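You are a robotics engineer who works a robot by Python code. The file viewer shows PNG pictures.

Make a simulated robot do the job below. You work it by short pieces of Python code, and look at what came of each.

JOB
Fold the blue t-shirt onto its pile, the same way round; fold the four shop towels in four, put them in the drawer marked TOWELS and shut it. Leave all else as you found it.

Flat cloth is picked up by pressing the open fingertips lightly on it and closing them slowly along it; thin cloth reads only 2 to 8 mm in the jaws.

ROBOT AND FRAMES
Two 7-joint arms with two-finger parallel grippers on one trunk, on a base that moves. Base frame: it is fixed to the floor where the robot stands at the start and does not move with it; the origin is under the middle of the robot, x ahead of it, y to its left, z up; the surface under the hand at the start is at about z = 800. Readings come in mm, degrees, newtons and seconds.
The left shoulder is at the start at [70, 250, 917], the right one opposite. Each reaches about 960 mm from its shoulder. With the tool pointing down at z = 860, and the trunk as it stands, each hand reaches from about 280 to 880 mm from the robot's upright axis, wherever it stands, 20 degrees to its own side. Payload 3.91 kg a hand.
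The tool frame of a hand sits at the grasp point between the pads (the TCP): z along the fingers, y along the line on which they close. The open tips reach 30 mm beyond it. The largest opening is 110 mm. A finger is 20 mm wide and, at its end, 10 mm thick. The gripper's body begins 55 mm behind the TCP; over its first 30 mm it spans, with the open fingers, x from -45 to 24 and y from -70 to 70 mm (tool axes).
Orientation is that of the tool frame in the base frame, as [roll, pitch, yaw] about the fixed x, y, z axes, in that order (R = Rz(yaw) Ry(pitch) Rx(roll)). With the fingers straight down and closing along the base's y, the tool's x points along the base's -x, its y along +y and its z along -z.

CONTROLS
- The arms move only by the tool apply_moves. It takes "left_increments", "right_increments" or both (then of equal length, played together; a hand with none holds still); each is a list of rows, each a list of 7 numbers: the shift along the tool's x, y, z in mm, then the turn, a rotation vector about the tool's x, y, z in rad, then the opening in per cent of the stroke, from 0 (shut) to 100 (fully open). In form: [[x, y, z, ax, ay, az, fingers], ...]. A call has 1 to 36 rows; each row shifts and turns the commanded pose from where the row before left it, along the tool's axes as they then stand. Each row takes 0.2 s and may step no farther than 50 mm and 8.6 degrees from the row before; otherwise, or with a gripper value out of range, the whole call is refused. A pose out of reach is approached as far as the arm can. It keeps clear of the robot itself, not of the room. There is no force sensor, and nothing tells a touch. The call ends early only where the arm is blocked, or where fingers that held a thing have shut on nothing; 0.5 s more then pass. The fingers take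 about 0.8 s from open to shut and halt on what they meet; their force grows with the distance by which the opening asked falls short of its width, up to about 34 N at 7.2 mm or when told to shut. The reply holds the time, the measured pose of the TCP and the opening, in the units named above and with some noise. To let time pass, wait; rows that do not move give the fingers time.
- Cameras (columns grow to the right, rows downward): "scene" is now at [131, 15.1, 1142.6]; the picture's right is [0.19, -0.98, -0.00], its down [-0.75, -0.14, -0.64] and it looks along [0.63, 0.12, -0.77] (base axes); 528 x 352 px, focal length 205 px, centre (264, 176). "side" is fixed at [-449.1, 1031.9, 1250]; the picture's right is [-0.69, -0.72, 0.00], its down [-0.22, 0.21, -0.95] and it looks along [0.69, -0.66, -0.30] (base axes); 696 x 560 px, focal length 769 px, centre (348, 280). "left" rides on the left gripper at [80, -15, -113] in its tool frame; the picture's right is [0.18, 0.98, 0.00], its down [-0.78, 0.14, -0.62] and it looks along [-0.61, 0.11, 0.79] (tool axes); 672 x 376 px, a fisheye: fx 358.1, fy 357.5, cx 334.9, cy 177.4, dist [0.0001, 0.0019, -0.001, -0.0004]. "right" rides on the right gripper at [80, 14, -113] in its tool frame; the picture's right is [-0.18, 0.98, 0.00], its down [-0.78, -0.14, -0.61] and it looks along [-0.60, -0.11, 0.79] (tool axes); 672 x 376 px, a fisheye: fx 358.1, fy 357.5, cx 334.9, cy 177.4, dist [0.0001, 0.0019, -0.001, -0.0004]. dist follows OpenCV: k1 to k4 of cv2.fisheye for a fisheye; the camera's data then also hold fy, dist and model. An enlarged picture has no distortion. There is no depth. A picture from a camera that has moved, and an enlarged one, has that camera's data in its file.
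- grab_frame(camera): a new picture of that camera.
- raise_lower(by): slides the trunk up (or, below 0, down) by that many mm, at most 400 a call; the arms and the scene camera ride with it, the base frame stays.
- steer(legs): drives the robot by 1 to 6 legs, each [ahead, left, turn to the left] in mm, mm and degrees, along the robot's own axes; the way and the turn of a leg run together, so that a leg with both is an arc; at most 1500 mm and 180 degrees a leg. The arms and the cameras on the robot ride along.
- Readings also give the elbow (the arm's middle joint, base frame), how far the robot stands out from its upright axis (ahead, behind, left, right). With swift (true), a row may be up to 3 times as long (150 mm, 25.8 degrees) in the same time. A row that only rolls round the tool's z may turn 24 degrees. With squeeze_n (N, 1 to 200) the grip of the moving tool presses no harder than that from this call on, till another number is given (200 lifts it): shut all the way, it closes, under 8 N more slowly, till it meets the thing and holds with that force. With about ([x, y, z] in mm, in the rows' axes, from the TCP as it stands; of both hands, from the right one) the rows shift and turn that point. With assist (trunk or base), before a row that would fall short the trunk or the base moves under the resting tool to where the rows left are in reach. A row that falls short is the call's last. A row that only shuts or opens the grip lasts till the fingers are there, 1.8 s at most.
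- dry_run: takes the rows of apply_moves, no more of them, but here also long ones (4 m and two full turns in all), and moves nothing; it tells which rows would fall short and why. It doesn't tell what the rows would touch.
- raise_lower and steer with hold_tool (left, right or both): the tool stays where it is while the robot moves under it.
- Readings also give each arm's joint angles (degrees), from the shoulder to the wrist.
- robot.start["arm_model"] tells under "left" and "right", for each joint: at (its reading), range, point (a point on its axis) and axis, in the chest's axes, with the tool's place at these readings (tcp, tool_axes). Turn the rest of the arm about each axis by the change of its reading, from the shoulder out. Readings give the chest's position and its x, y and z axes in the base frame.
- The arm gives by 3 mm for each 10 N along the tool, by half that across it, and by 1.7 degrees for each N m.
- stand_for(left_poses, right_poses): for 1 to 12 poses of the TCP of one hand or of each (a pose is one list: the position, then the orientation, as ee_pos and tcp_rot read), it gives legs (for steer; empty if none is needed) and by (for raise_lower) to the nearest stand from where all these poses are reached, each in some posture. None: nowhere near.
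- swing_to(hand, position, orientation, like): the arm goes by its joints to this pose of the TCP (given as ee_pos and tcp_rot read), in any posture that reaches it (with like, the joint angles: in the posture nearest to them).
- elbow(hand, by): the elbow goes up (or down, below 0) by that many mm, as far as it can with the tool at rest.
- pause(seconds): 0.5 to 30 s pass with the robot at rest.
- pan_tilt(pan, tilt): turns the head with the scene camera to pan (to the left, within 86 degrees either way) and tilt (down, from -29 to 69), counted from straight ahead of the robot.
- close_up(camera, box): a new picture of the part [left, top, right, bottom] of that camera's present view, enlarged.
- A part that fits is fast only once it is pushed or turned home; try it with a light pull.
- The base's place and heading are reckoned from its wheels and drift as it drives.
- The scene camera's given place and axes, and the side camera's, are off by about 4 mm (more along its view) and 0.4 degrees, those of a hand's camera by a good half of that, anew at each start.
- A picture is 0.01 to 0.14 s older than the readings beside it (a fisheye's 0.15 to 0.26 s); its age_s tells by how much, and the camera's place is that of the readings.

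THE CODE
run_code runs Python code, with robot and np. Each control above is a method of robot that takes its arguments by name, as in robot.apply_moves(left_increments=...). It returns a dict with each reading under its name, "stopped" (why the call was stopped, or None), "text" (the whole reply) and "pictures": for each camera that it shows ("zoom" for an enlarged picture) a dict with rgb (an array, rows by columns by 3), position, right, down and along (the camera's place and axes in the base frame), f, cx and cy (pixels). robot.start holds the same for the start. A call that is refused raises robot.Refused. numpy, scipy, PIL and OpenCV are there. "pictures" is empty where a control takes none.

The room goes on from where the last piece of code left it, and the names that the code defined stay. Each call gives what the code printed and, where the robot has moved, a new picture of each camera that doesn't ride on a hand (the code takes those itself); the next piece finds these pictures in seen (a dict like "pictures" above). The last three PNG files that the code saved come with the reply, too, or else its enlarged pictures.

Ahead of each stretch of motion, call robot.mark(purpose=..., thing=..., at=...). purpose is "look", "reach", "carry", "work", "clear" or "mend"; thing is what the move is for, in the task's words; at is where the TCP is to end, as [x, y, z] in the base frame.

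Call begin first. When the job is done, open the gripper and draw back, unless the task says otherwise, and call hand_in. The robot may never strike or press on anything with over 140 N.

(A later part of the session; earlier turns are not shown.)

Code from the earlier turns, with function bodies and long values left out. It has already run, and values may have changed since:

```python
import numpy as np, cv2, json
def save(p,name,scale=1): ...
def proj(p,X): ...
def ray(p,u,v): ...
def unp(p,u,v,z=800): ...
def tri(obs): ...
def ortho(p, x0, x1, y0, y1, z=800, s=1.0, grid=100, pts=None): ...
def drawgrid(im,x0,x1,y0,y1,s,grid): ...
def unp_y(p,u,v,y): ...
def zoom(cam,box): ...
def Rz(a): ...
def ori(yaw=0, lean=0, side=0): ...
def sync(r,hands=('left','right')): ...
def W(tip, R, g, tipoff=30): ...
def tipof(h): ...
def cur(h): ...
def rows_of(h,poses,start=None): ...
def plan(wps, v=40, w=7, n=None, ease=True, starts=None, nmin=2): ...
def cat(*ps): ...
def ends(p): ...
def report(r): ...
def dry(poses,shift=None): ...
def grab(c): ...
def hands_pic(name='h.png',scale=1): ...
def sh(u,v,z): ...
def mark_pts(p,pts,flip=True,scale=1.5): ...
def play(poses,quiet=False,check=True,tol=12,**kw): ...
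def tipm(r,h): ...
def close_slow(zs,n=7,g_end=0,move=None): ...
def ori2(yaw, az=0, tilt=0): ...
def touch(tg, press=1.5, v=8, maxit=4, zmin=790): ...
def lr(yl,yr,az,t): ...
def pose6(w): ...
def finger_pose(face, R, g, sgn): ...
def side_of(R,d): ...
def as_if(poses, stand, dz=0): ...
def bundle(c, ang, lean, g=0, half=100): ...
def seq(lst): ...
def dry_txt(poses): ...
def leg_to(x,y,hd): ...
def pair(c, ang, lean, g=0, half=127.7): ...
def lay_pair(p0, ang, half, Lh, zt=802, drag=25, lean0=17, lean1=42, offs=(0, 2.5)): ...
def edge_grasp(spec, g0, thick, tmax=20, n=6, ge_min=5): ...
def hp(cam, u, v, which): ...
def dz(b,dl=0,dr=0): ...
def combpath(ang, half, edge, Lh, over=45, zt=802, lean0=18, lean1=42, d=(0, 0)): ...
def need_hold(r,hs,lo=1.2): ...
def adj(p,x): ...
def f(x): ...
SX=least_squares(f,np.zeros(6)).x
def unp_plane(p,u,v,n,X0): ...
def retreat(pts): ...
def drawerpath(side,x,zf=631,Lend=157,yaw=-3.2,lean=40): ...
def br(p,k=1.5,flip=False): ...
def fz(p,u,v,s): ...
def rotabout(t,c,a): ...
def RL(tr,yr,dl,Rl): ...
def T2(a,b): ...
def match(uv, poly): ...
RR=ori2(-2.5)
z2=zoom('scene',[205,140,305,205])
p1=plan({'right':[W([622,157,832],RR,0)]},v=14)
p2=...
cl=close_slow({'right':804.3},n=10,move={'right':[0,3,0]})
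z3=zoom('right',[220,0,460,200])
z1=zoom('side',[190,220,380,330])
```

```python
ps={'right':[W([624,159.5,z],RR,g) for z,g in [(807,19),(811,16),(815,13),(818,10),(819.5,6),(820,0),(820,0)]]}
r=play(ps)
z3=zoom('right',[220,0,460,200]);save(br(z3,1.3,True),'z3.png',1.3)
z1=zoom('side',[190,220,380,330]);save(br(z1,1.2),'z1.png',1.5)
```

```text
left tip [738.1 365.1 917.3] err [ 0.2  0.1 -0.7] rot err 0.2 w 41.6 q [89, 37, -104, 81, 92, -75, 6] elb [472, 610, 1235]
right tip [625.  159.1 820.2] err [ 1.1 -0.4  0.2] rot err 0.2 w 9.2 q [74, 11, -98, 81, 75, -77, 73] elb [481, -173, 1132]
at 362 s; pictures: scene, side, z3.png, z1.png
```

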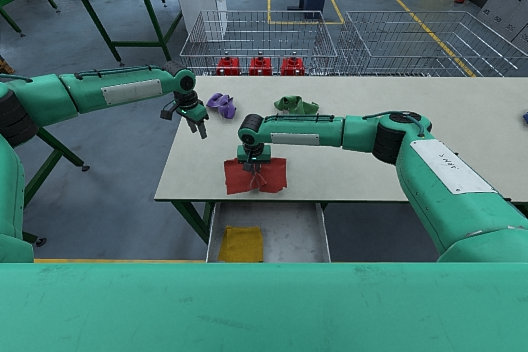

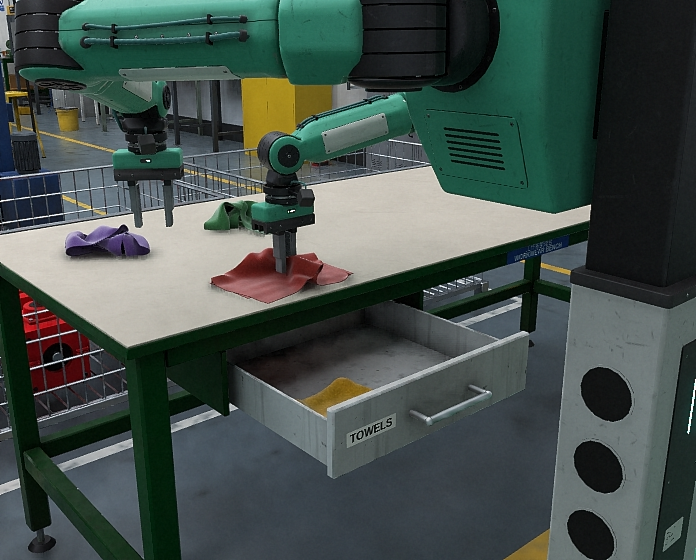

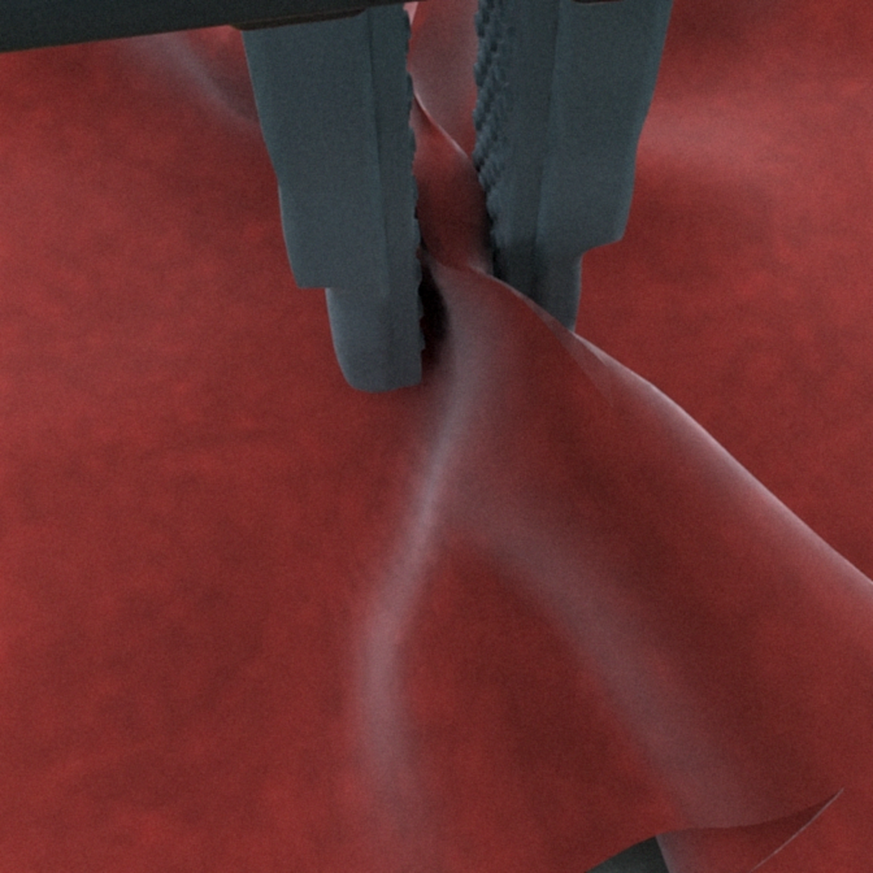

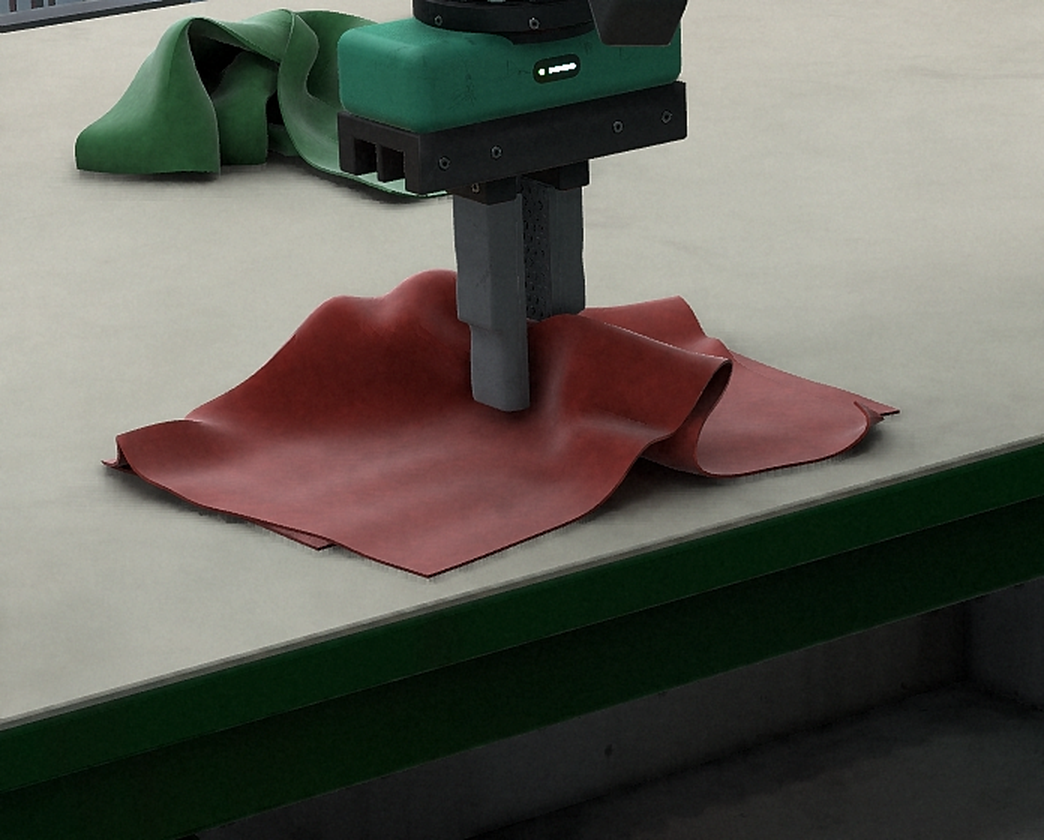

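```python
ps=plan({'right':[W([622,162,880],RR,0),W([600,200,940],RR,0),W([520,310,950],ori2(-3),0),W([440,390,900],ori2(-3.2,266.8,6),0),W([420,402,795],ori2(-3.2,266.8,12),0)]},v=30)
lay,op,out=drawerpath(+1,418,zf=643,Lend=140)
dry(cat(ps,plan({'right':lay+op+out},v=30,starts=ends(ps))))
robot.mark(purpose='carry',thing='red shop towel',at=[420,396,825])
r=play(ps)
z1=zoom('side',[150,280,370,470]);save(br(z1,1.4),'z1.png',1.3)
z2=zoom('scene',[140,180,270,270]);save(br(z2,1.4),'z2.png',1.5)
R=grab('right');save(br(R,1.3,True),'h.png',1.5)
```

```text
every row is in reach
left tip [738.  365.2 917.4] err [ 0.1  0.2 -0.6] rot err 0.2 w 41.6 q [90, 37, -106, 81, 92, -74, 6] elb [473, 608, 1239]
right tip [421.  402.3 795.3] err [0.9 0.2 0.3] rot err 0.3 w 9.2 q [66, -14, -105, 85, 64, -68, 104] elb [460, -6, 1086]
at 368 s; pictures: scene, side, z1.png, z2.png, h.png
```

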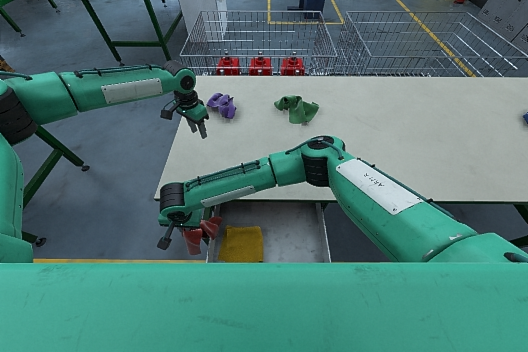

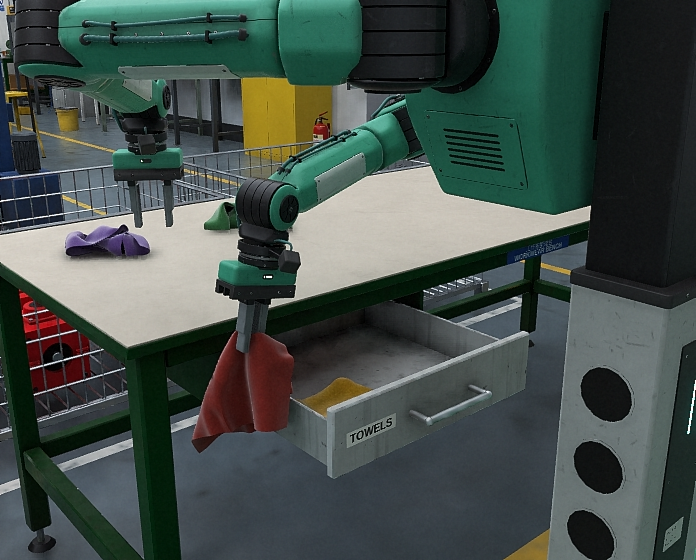

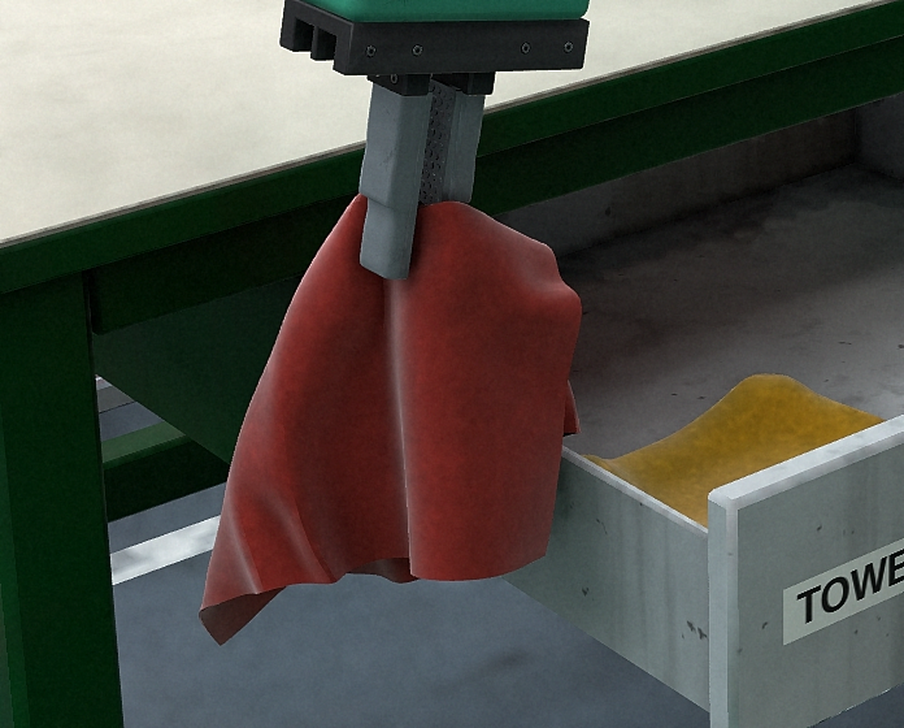

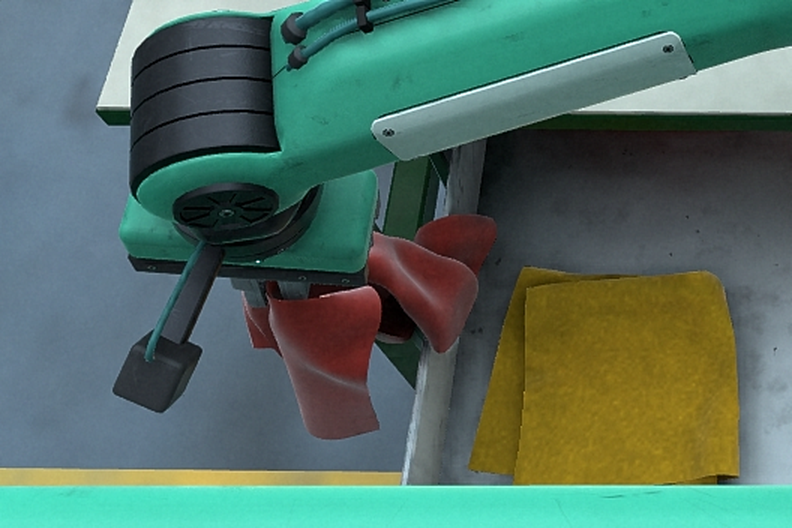

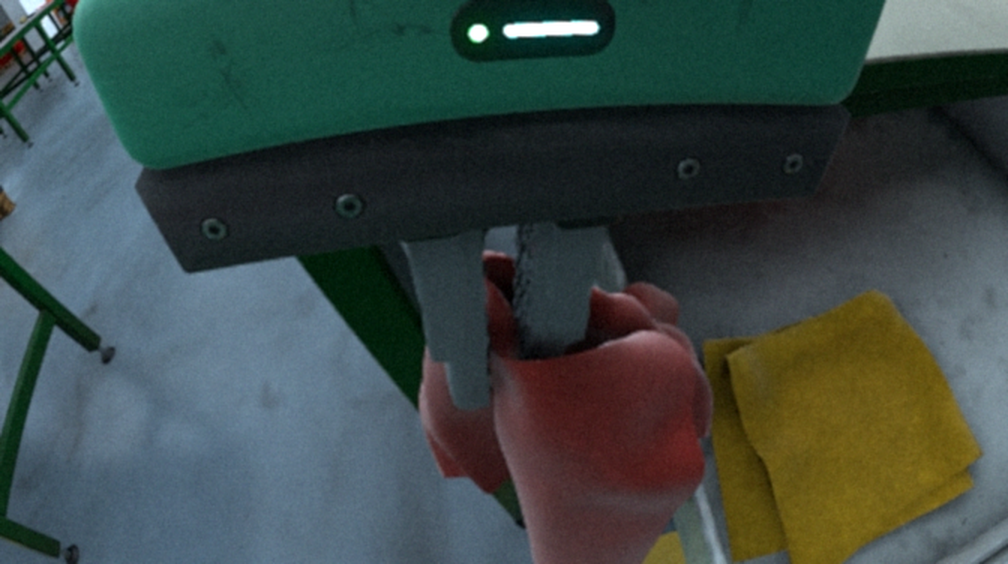

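```python
z2=zoom('scene',[170,205,240,262]);save(br(z2,1.7),'z2.png',1.8)
z1=zoom('side',[180,320,310,460]);save(br(z1,1.6),'z1.png',1.3)
z3=zoom('right',[150,0,430,220]);save(br(z3,1.5,True),'z3.png',1.3)
```

```text
at 370 s; pictures: z2.png, z1.png, z3.png
```

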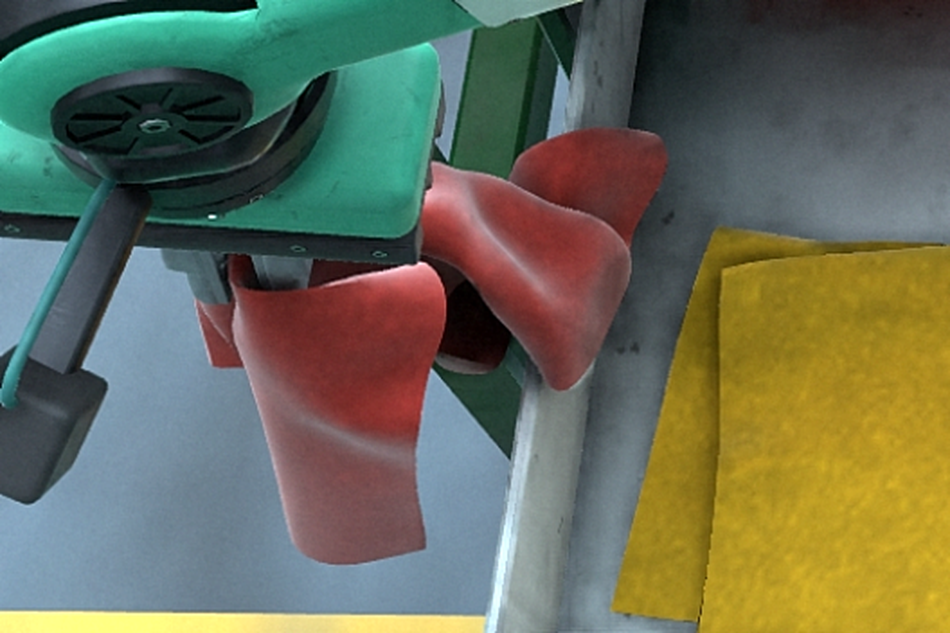

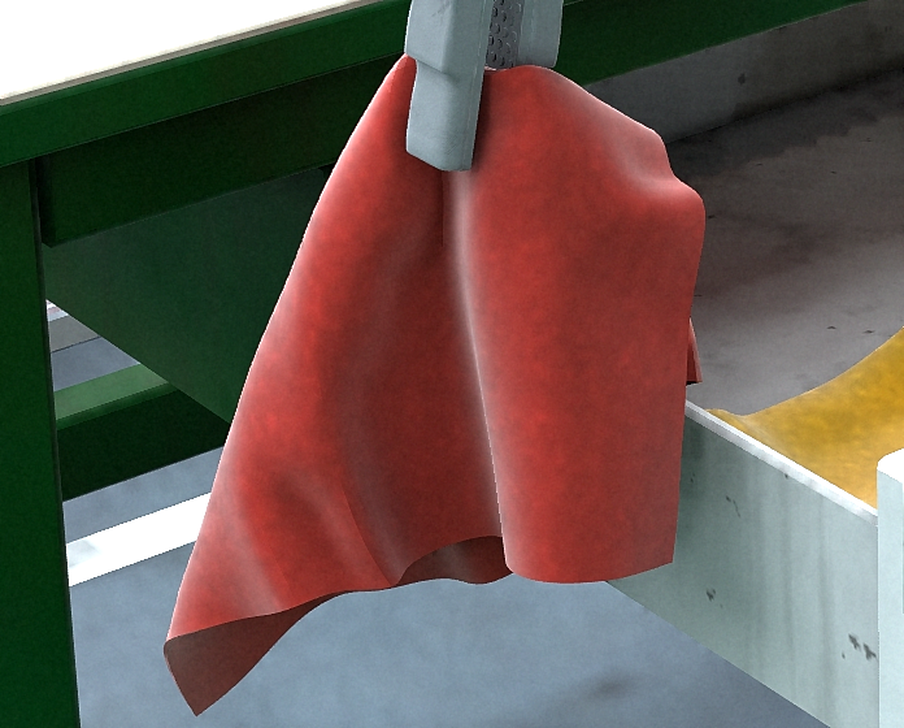

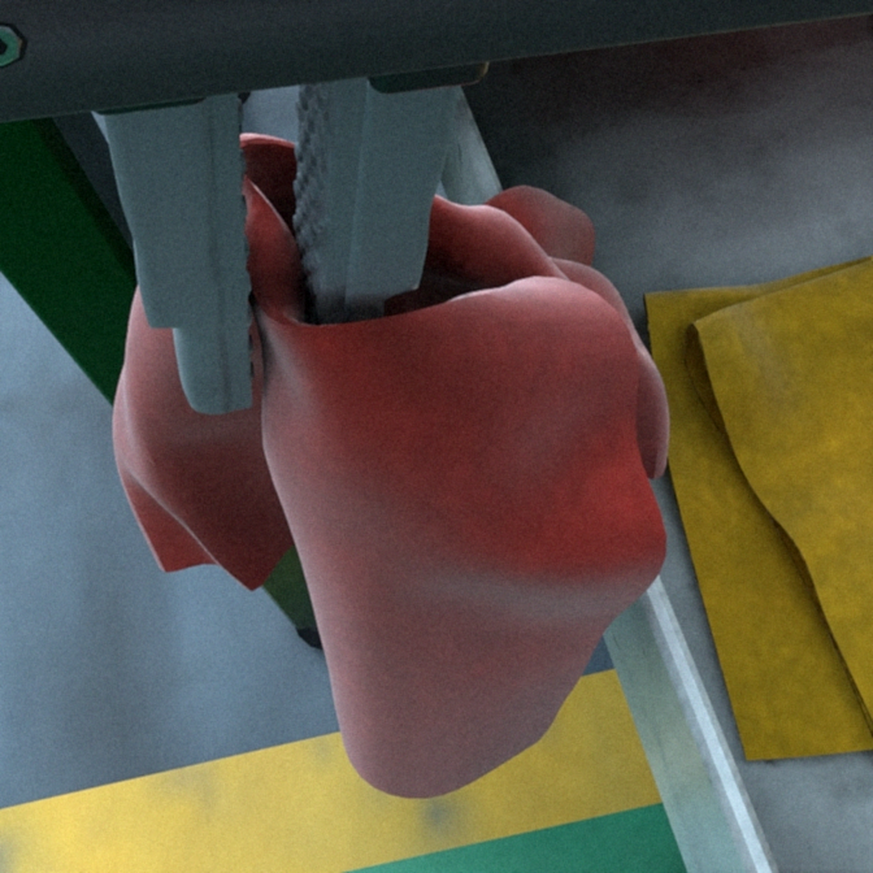

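```python
c,e=tri([(z2,425/1.8,548/1.8),(adj(z1,SX),672/1.3,563/1.3)]);print(c,e,c-tipof('right'))
print(tri([(z2,300/1.8,558/1.8),(adj(z1,SX),530/1.3,578/1.3)]))
ps=plan({'right':[W([425,385,900],ori2(10,266.8,4),0),W([450,230,1040],ori2(70),0),W([485,50,1105],ori2(150),0)],
 'left':[W([735,375,925],ori2(-45),42),W([680,340,960],ori2(-80,70,40),44),W([590,185,985],ori2(-112,68,86),46)]},v=38,w=8)
print(len(ps['left']),dry_txt(ps))
robot.mark(purpose='mend',thing='red shop towel',at=[485,50,1135])
r=play(ps)
z3=zoom('left',[220,0,460,220]);save(br(z3,1.3,True),'z3.png',1.3)
z2=zoom('scene',[230,110,360,230]);save(br(z2,1.3),'z2.png',1.5)
z1=zoom('side',[280,80,480,320]);save(br(z1,1.3),'z1.png',1.5)
```

```text
[365.18872289 370.74037892 676.35095804] [1.8366948966410994, 1.8366948966409407] [ -54.81127711  -31.25962108 -118.64904196]
(array([367.06110986, 413.09919611, 684.73057245]), [4.33502787480833, 4.33502787480835])
22 every row is in reach
left tip [590.5 184.4 984.5] err [ 0.5 -0.5 -0.5] rot err 0.2 w 44.8 q [46, 39, -60, 86, 144, -70, -92] elb [384, 624, 1031]
right tip [ 486.6   49.  1105.3] err [ 1.5 -1.1  0.3] rot err 0.2 w 3.0 q [92, 32, -79, 122, 98, -99, -63] elb [442, -315, 1265]
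at 376 s; pictures: scene, side, z3.png, z2.png, z1.png
```

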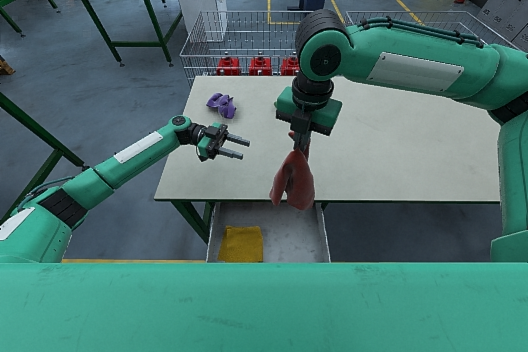

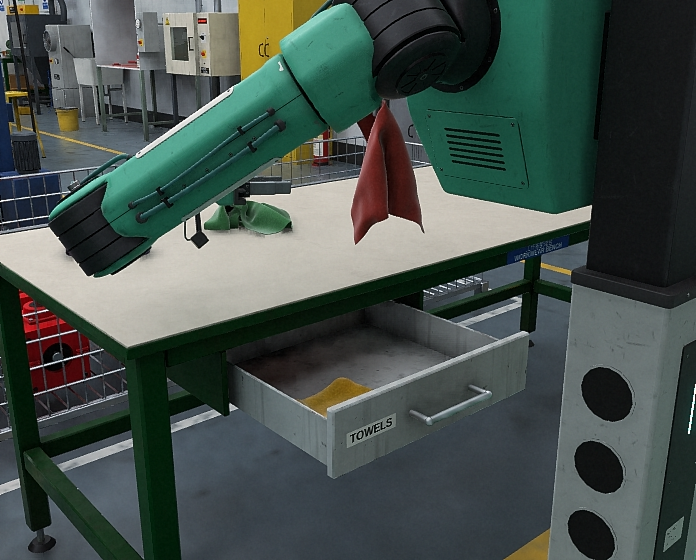

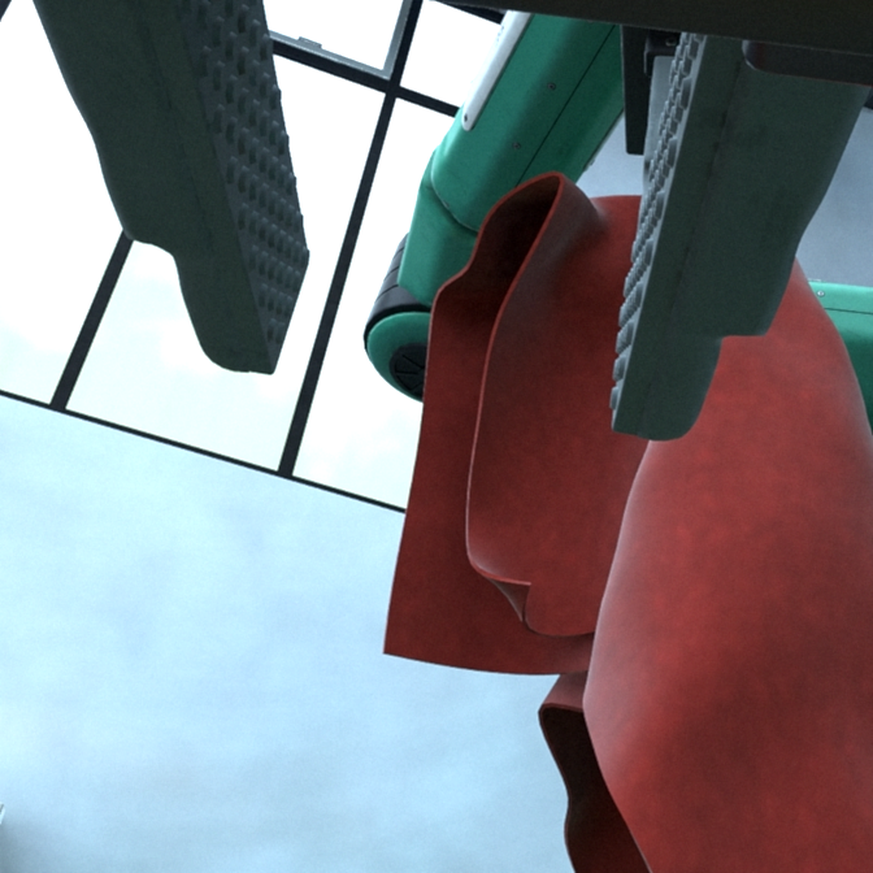

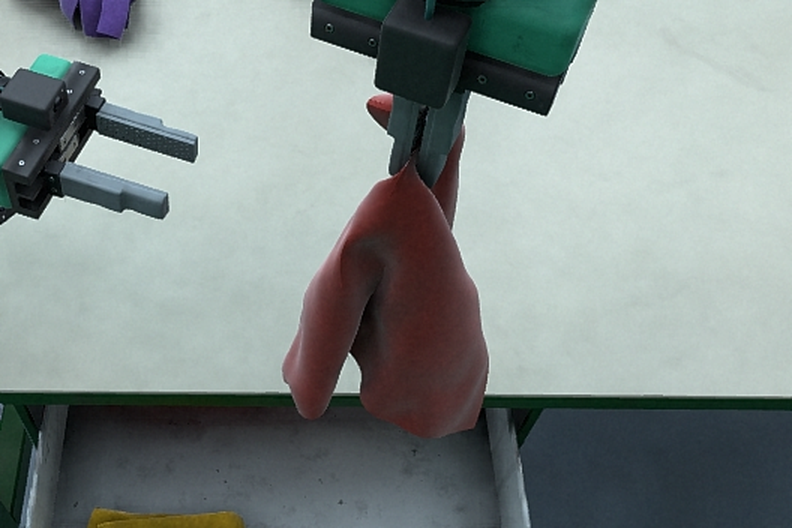

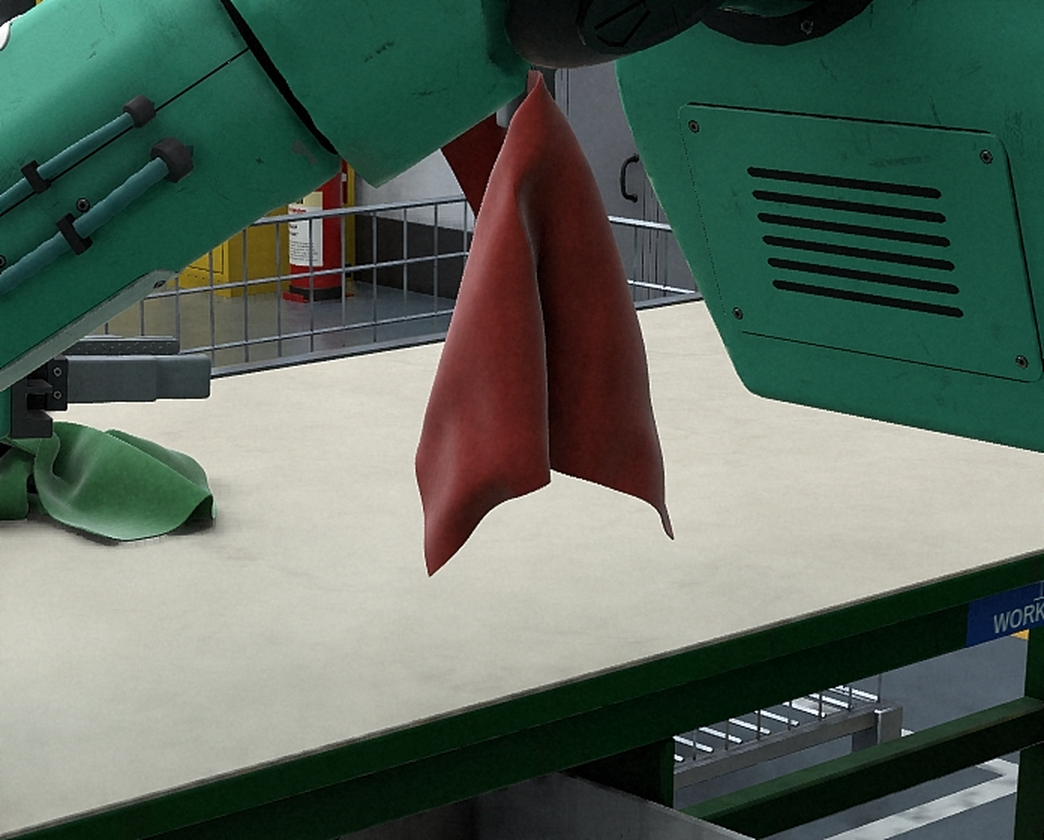

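```python
z4=zoom('right',[170,0,470,230]);save(br(z4,1.3,True),'z4.png',1.3)
print([np.round(unp(*fz(z3,385,653,1.3),z)) for z in (960,970,980,990)])
```

```text
[array([566.,  91., 960.]), array([552.,  40., 970.]), array([538., -11., 980.]), array([524., -62., 990.])]
at 378 s; pictures: z4.png
```

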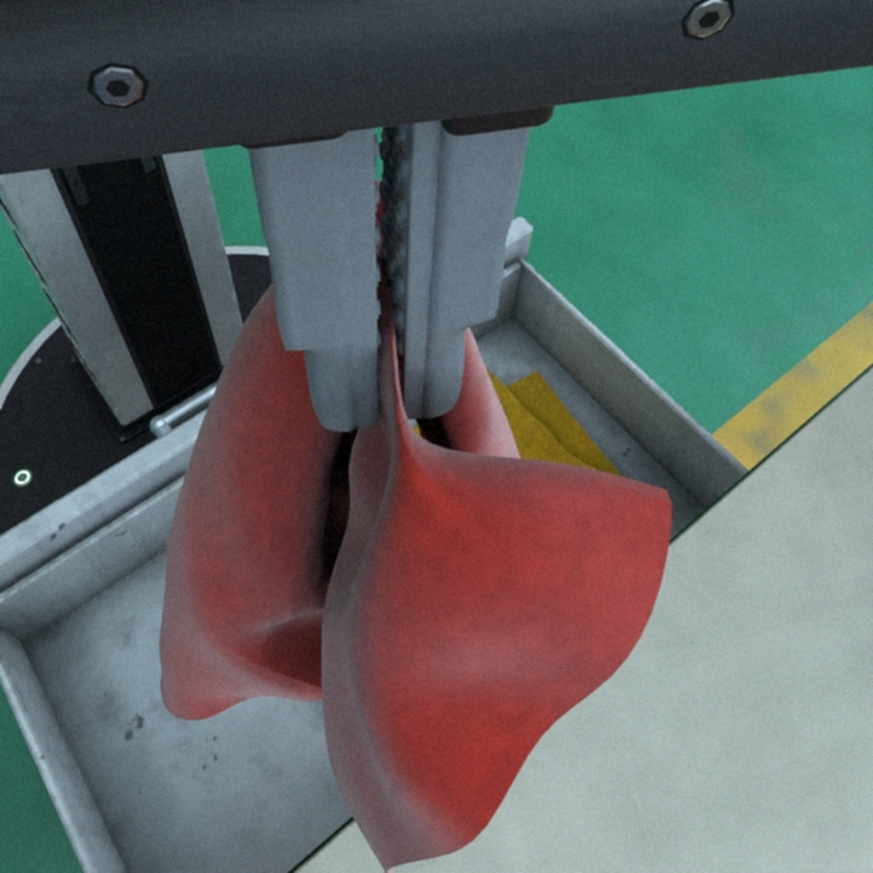

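```python
cand=np.array([unp(*fz(z3,385,653,1.3),z) for z in (960,965,970,975,980,985)])
print(np.round(cand))
R=grab('right')
im=R['rgb'].copy()
for q in proj(R,cand): cv2.circle(im,(int(q[0]),int(q[1])),2,(0,255,255),-1)
save(im[::-1,::-1],'h.png',1.5)
im=br(z2,1.3).copy()
for q in proj(z2,cand): cv2.circle(im,(int(q[0]),int(q[1])),2,(0,255,255),-1)
save(im,'z2.png',1.8)
print(tri([fz(z3,555,178,1.3),fz(z4,668,495,1.3)]),tri([fz(z3,436,295,1.3),fz(z4,540,740,1.3)]),tri([fz(z3,385,653,1.3),fz(z4,388,872,1.3)]))
```

```text
[[566.  91. 960.]
 [559.  65. 965.]
 [552.  40. 970.]
 [545.  14. 975.]
 [538. -11. 980.]
 [531. -37. 985.]]
(array([ 536.52195817,   70.81046559, 1103.08445441]), [3.1581007163617865, 3.1581007163619277]) (array([ 550.9660179 ,   34.17054215, 1073.16691508]), [6.239128679296673, 6.239128679296571]) (array([540.75298368,   6.45117684, 976.75394586]), [1.9635061675242407, 1.9635061675243093])
at 378 s; pictures: h.png, z2.png
```

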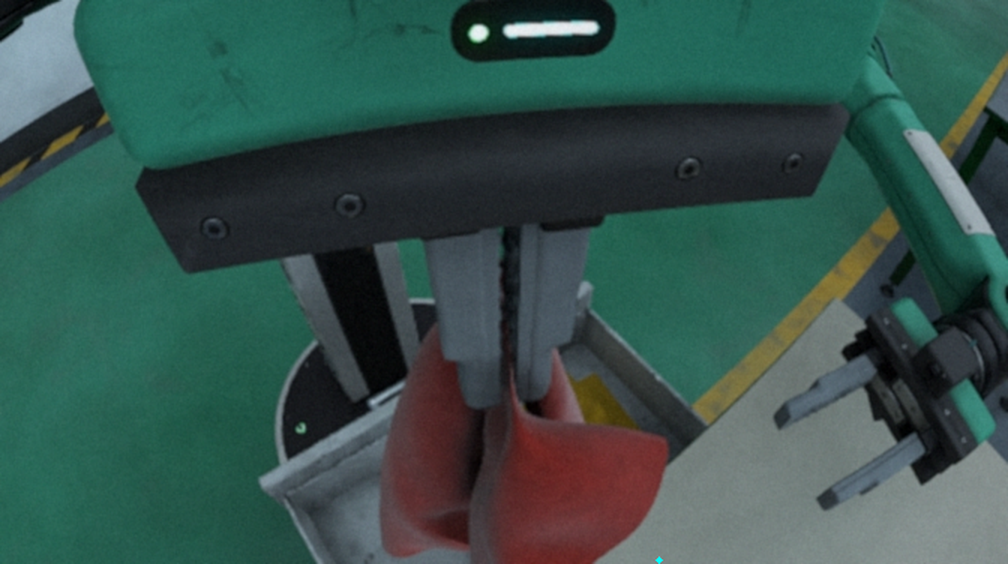

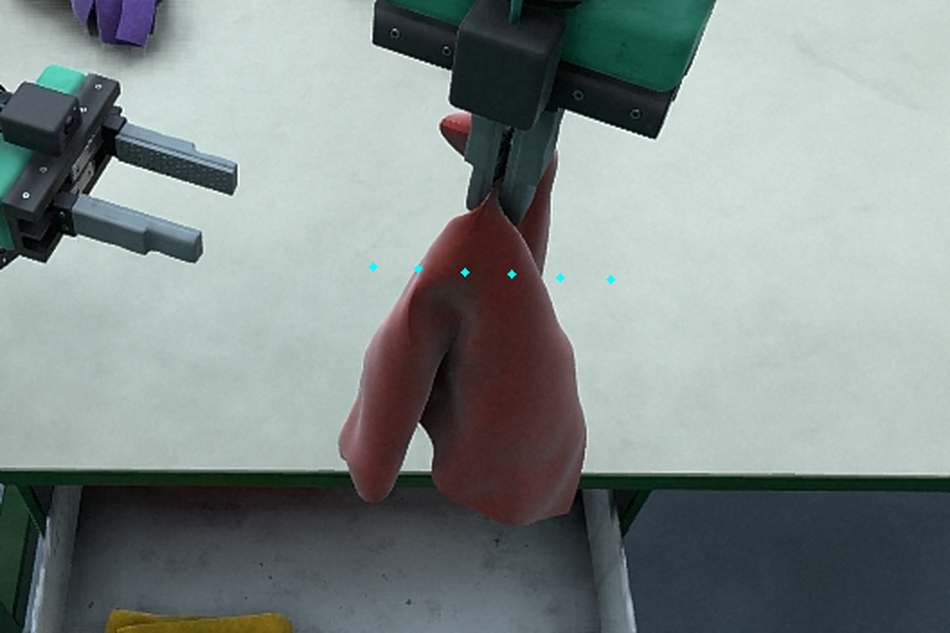

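```python
RLg=ori2(-118,62,86)
ps=plan({'right':[W([485,50,1105],ori2(200),0)],'left':[W([586,122,992],RLg,36)]},v=20,w=8)
robot.mark(purpose='mend',thing='red shop towel',at=[600,148,994])
r=play(ps)
z3=zoom('left',[220,0,460,220]);save(br(z3,1.3,True),'z3.png',1.3)
z2=zoom('scene',[230,110,360,230]);save(br(z2,1.3),'z2.png',1.5)
z1=zoom('side',[290,90,450,260]);save(br(z1,1.3),'z1.png',1.5)
z4=zoom('right',[170,0,470,230])
```

```text
left tip [586.2 121.8 992.3] err [ 0.3 -0.2  0.2] rot err 0.3 w 36.2 q [50, 30, -63, 82, 142, -72, -90] elb [418, 572, 1026]
right tip [ 486.9   48.9 1105. ] err [ 2.  -1.1  0. ] rot err 0.2 w 3.0 q [90, 32, -76, 121, 97, -102, -113] elb [444, -312, 1250]
at 382 s; pictures: scene, side, z3.png, z2.png, z1.png
```

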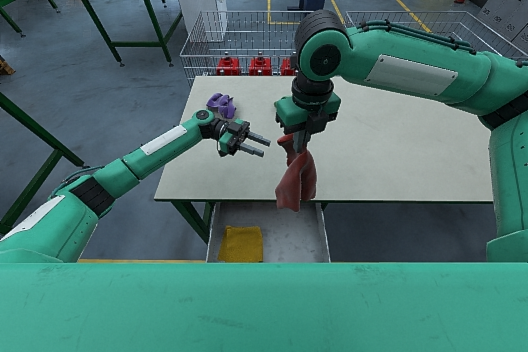

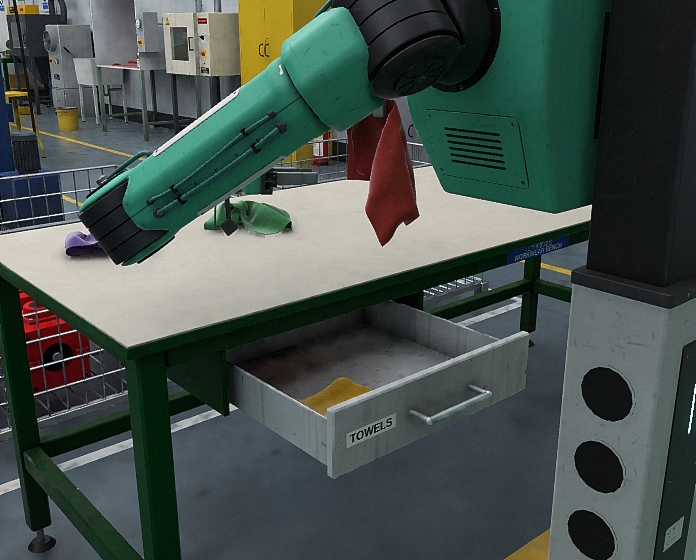

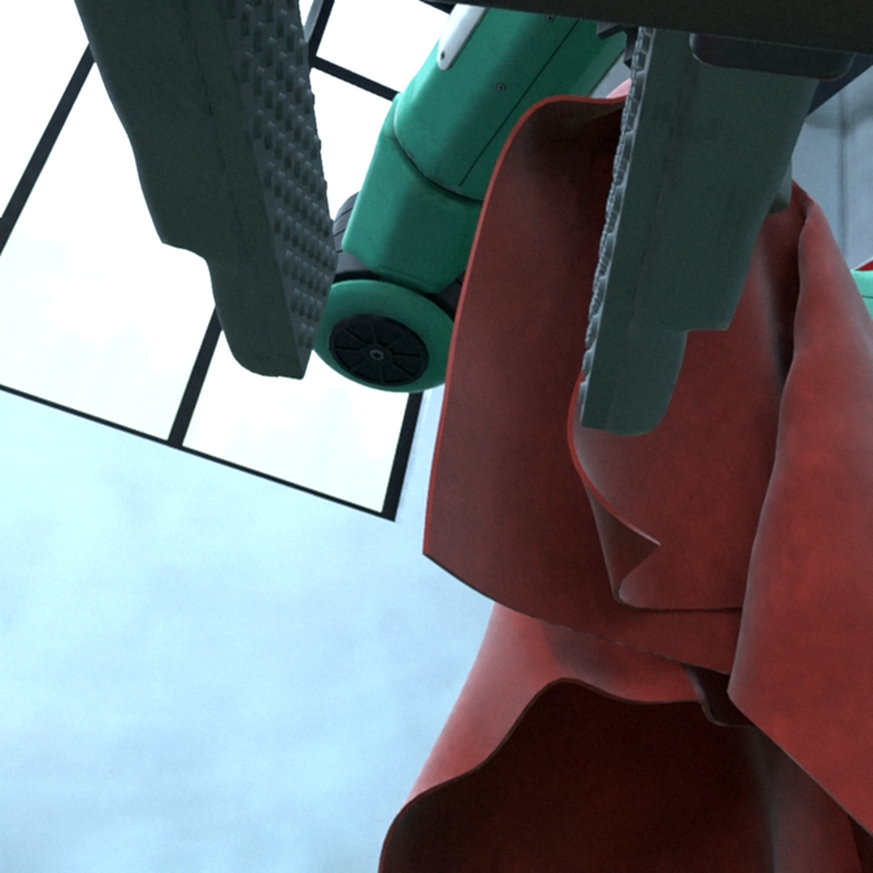

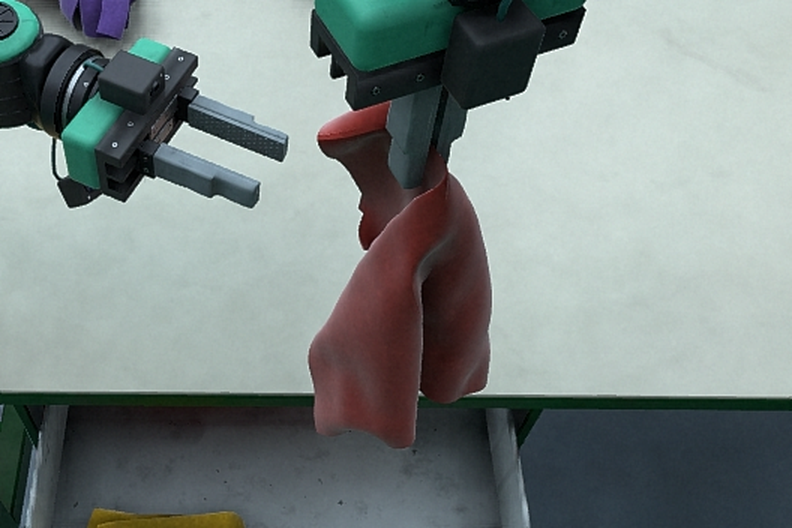

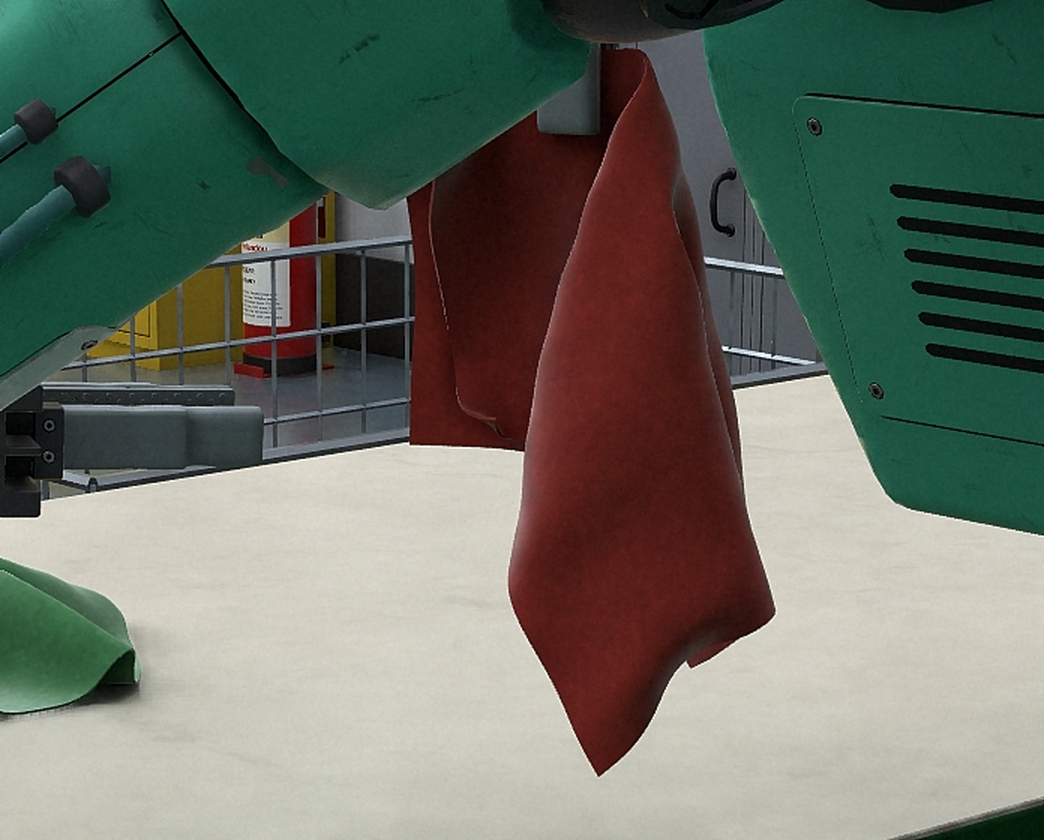

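```python
A=adj(z1,SX)
def T3(a,b): 
    X,e=tri([fz(z3,*a,1.3),(A,b[0]/1.5,b[1]/1.5)]);return np.round(X,1),round(e[0],1)
def match3(uv,poly):
    P=np.array(poly,float);best=None
    for i in range(len(P)-1):
        for t in np.linspace(0,1,20):
            q=P[i]*(1-t)+P[i+1]*t;X,e=T3(uv,q)
            if best is None or e<best[1]: best=(X,e)
    return best
print('TL',T3((424,553),(410,444)));c=T3((424,553),(410,444))[0]
print('TR tip',T3((659,544),(493,419)),'TR bend',T3((571,440),(458,400)),T3((617,598),(502,435)))
print([np.round(unp(*fz(z3,u,v,1.3),c[2]-k)) for u,v,k in [(424,553,0),(495,602,0),(600,640,1)]])
print(match3((495,602),[(410,444),(525,451)]))
```

```text
TL (array([558.6,  56.1, 983.1]), 0.8)
TR tip (array([509.9,  61.5, 999. ]), 1.2) TR bend (array([ 531.6,   61. , 1008.3]), 4.5) (array([513.5,  52.7, 990. ]), 2.8)
[array([557.,  54., 983.]), array([532.,  37., 983.]), array([507.,  38., 982.])]
(array([533. ,  38.1, 982.9]), 0.1)
at 382 s; pictures: none, as the robot has not moved
```

```python
RLg=ori2(-139,41,86);a=RLg.apply([0,0,1]);pg=np.array([541,37.5,998.])
ps=plan({'left':[W(pg-a*52,RLg,24),W(pg,RLg,23)]},v=20)
robot.mark(purpose='mend',thing='red shop towel',at=[float(v) for v in ps['left'][-1][0]])
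r=play(ps)
z3=zoom('left',[250,20,430,200]);save(br(z3,1.3,True),'z3a.png',1.0)
z1=zoom('side',[290,90,450,260]);save(br(z1,1.3),'z1.png',1.3)
```

```text
left tip [541.8  36.6 998.1] err [ 0.8 -0.9  0. ] rot err 0.2 w 24.3 q [56, 14, -69, 69, 142, -86, -92] elb [465, 464, 1038]
right tip [ 486.5   48.3 1104.9] err [ 1.6 -1.7 -0.1] rot err 0.3 w 3.0 q [90, 32, -77, 121, 97, -101, -113] elb [444, -312, 1253]
at 385 s; pictures: scene, side, z3a.png, z1.png
```

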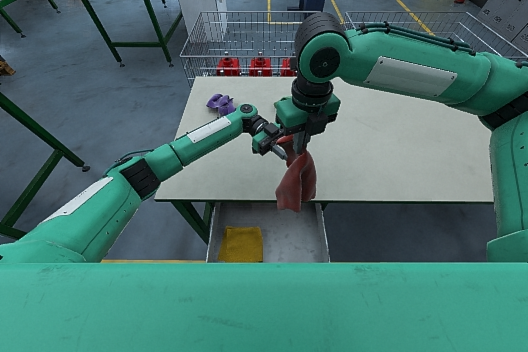

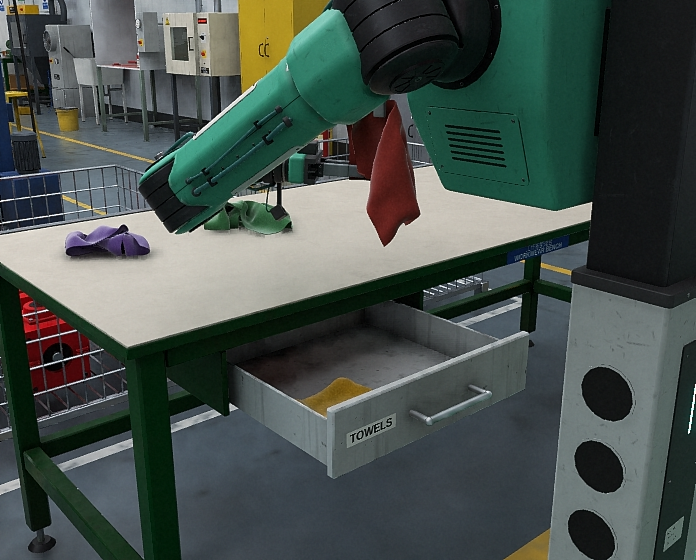

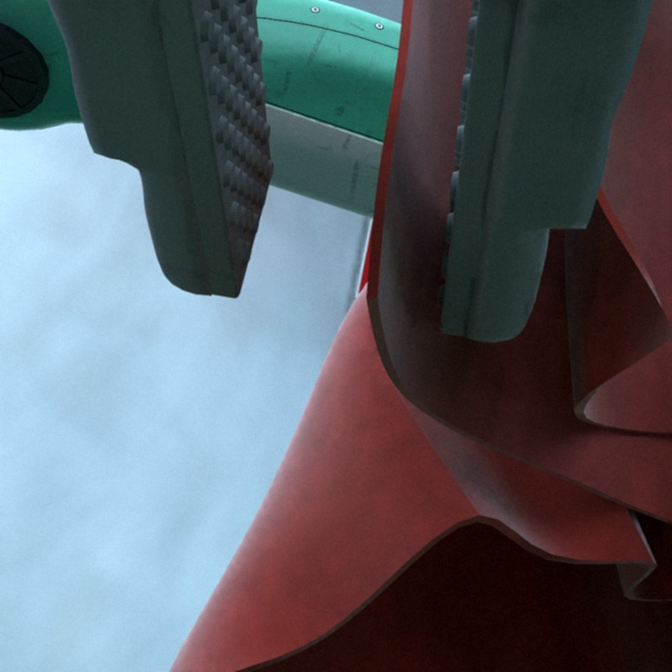

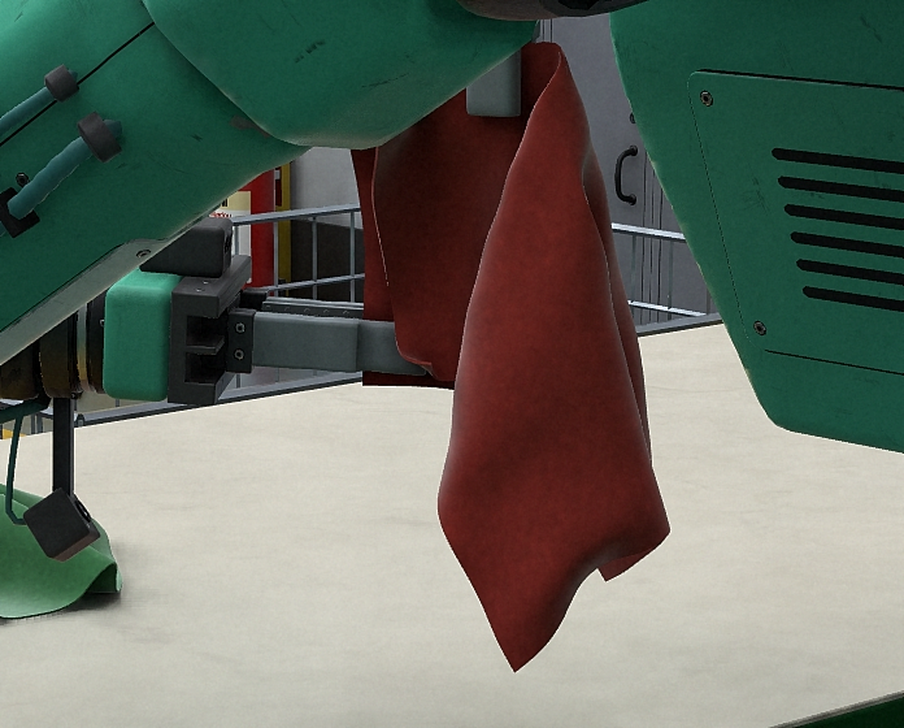

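```python
robot.mark(purpose='mend',thing='red shop towel',at=[520,175,1305])
p,R_,g=cur('left');r=play({'left':[(p,R_,g) for g in (12,0,0)]},quiet=True);need_hold(r,['left']);print(r['left_gripper_width'])
p1=plan({'left':[W([548,100,1110],ori2(-130,50,66),0),W([535,148,1200],ori2(-122,58,42),0)],'right':[W([487,42,1160],ori2(190),0),W([488,32,1205],ori2(180),0)]},v=34,w=8)
e=ends(p1);p2={'left':[e['left']]*2,'right':[(e['right'][0],e['right'][1],24)]*2}
p3=plan({'left':[W([528,165,1245],ori2(-120,60,22),0),W([520,175,1275],ori2(-118),0),W([520,175,1275],ori2(-118),0)],
 'right':[W([500,-30,1235],ori2(165,-40,14),30),W([540,-70,1110],ori2(135,-60,50),36),W([560,-10,995],ori2(110,-70,86),40)]},v=36,w=8,starts=ends(p2))
pp=cat(p1,p2,p3);print(len(pp['left']),dry_txt(pp) if len(pp['left'])<=36 else dry(pp)['text'])
r=play(pp)
z3=zoom('right',[170,0,470,260]);save(br(z3,1.3,True),'z3.png',1.3)
z2=zoom('scene',[180,50,360,230]);save(br(z2,1.3),'z2.png',1.5)
z1=zoom('side',[240,0,480,280]);save(br(z1,1.3),'z1.png',1.5)
```

```text
1.9
27 every row is in reach
left tip [ 521.2  174.2 1274.6] err [ 1.4 -0.9 -0.4] rot err 0.5 w 1.9 q [116, 25, -82, 103, 118, -102, -32] elb [472, 533, 1409]
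right tip [561.1 -10.7 994.9] err [ 1.1 -0.7 -0.2] rot err 0.1 w 40.2 q [52, 48, -68, 87, 154, -77, -99] elb [315, -396, 1079]
at 394 s; pictures: scene, side, z3.png, z2.png, z1.png
```

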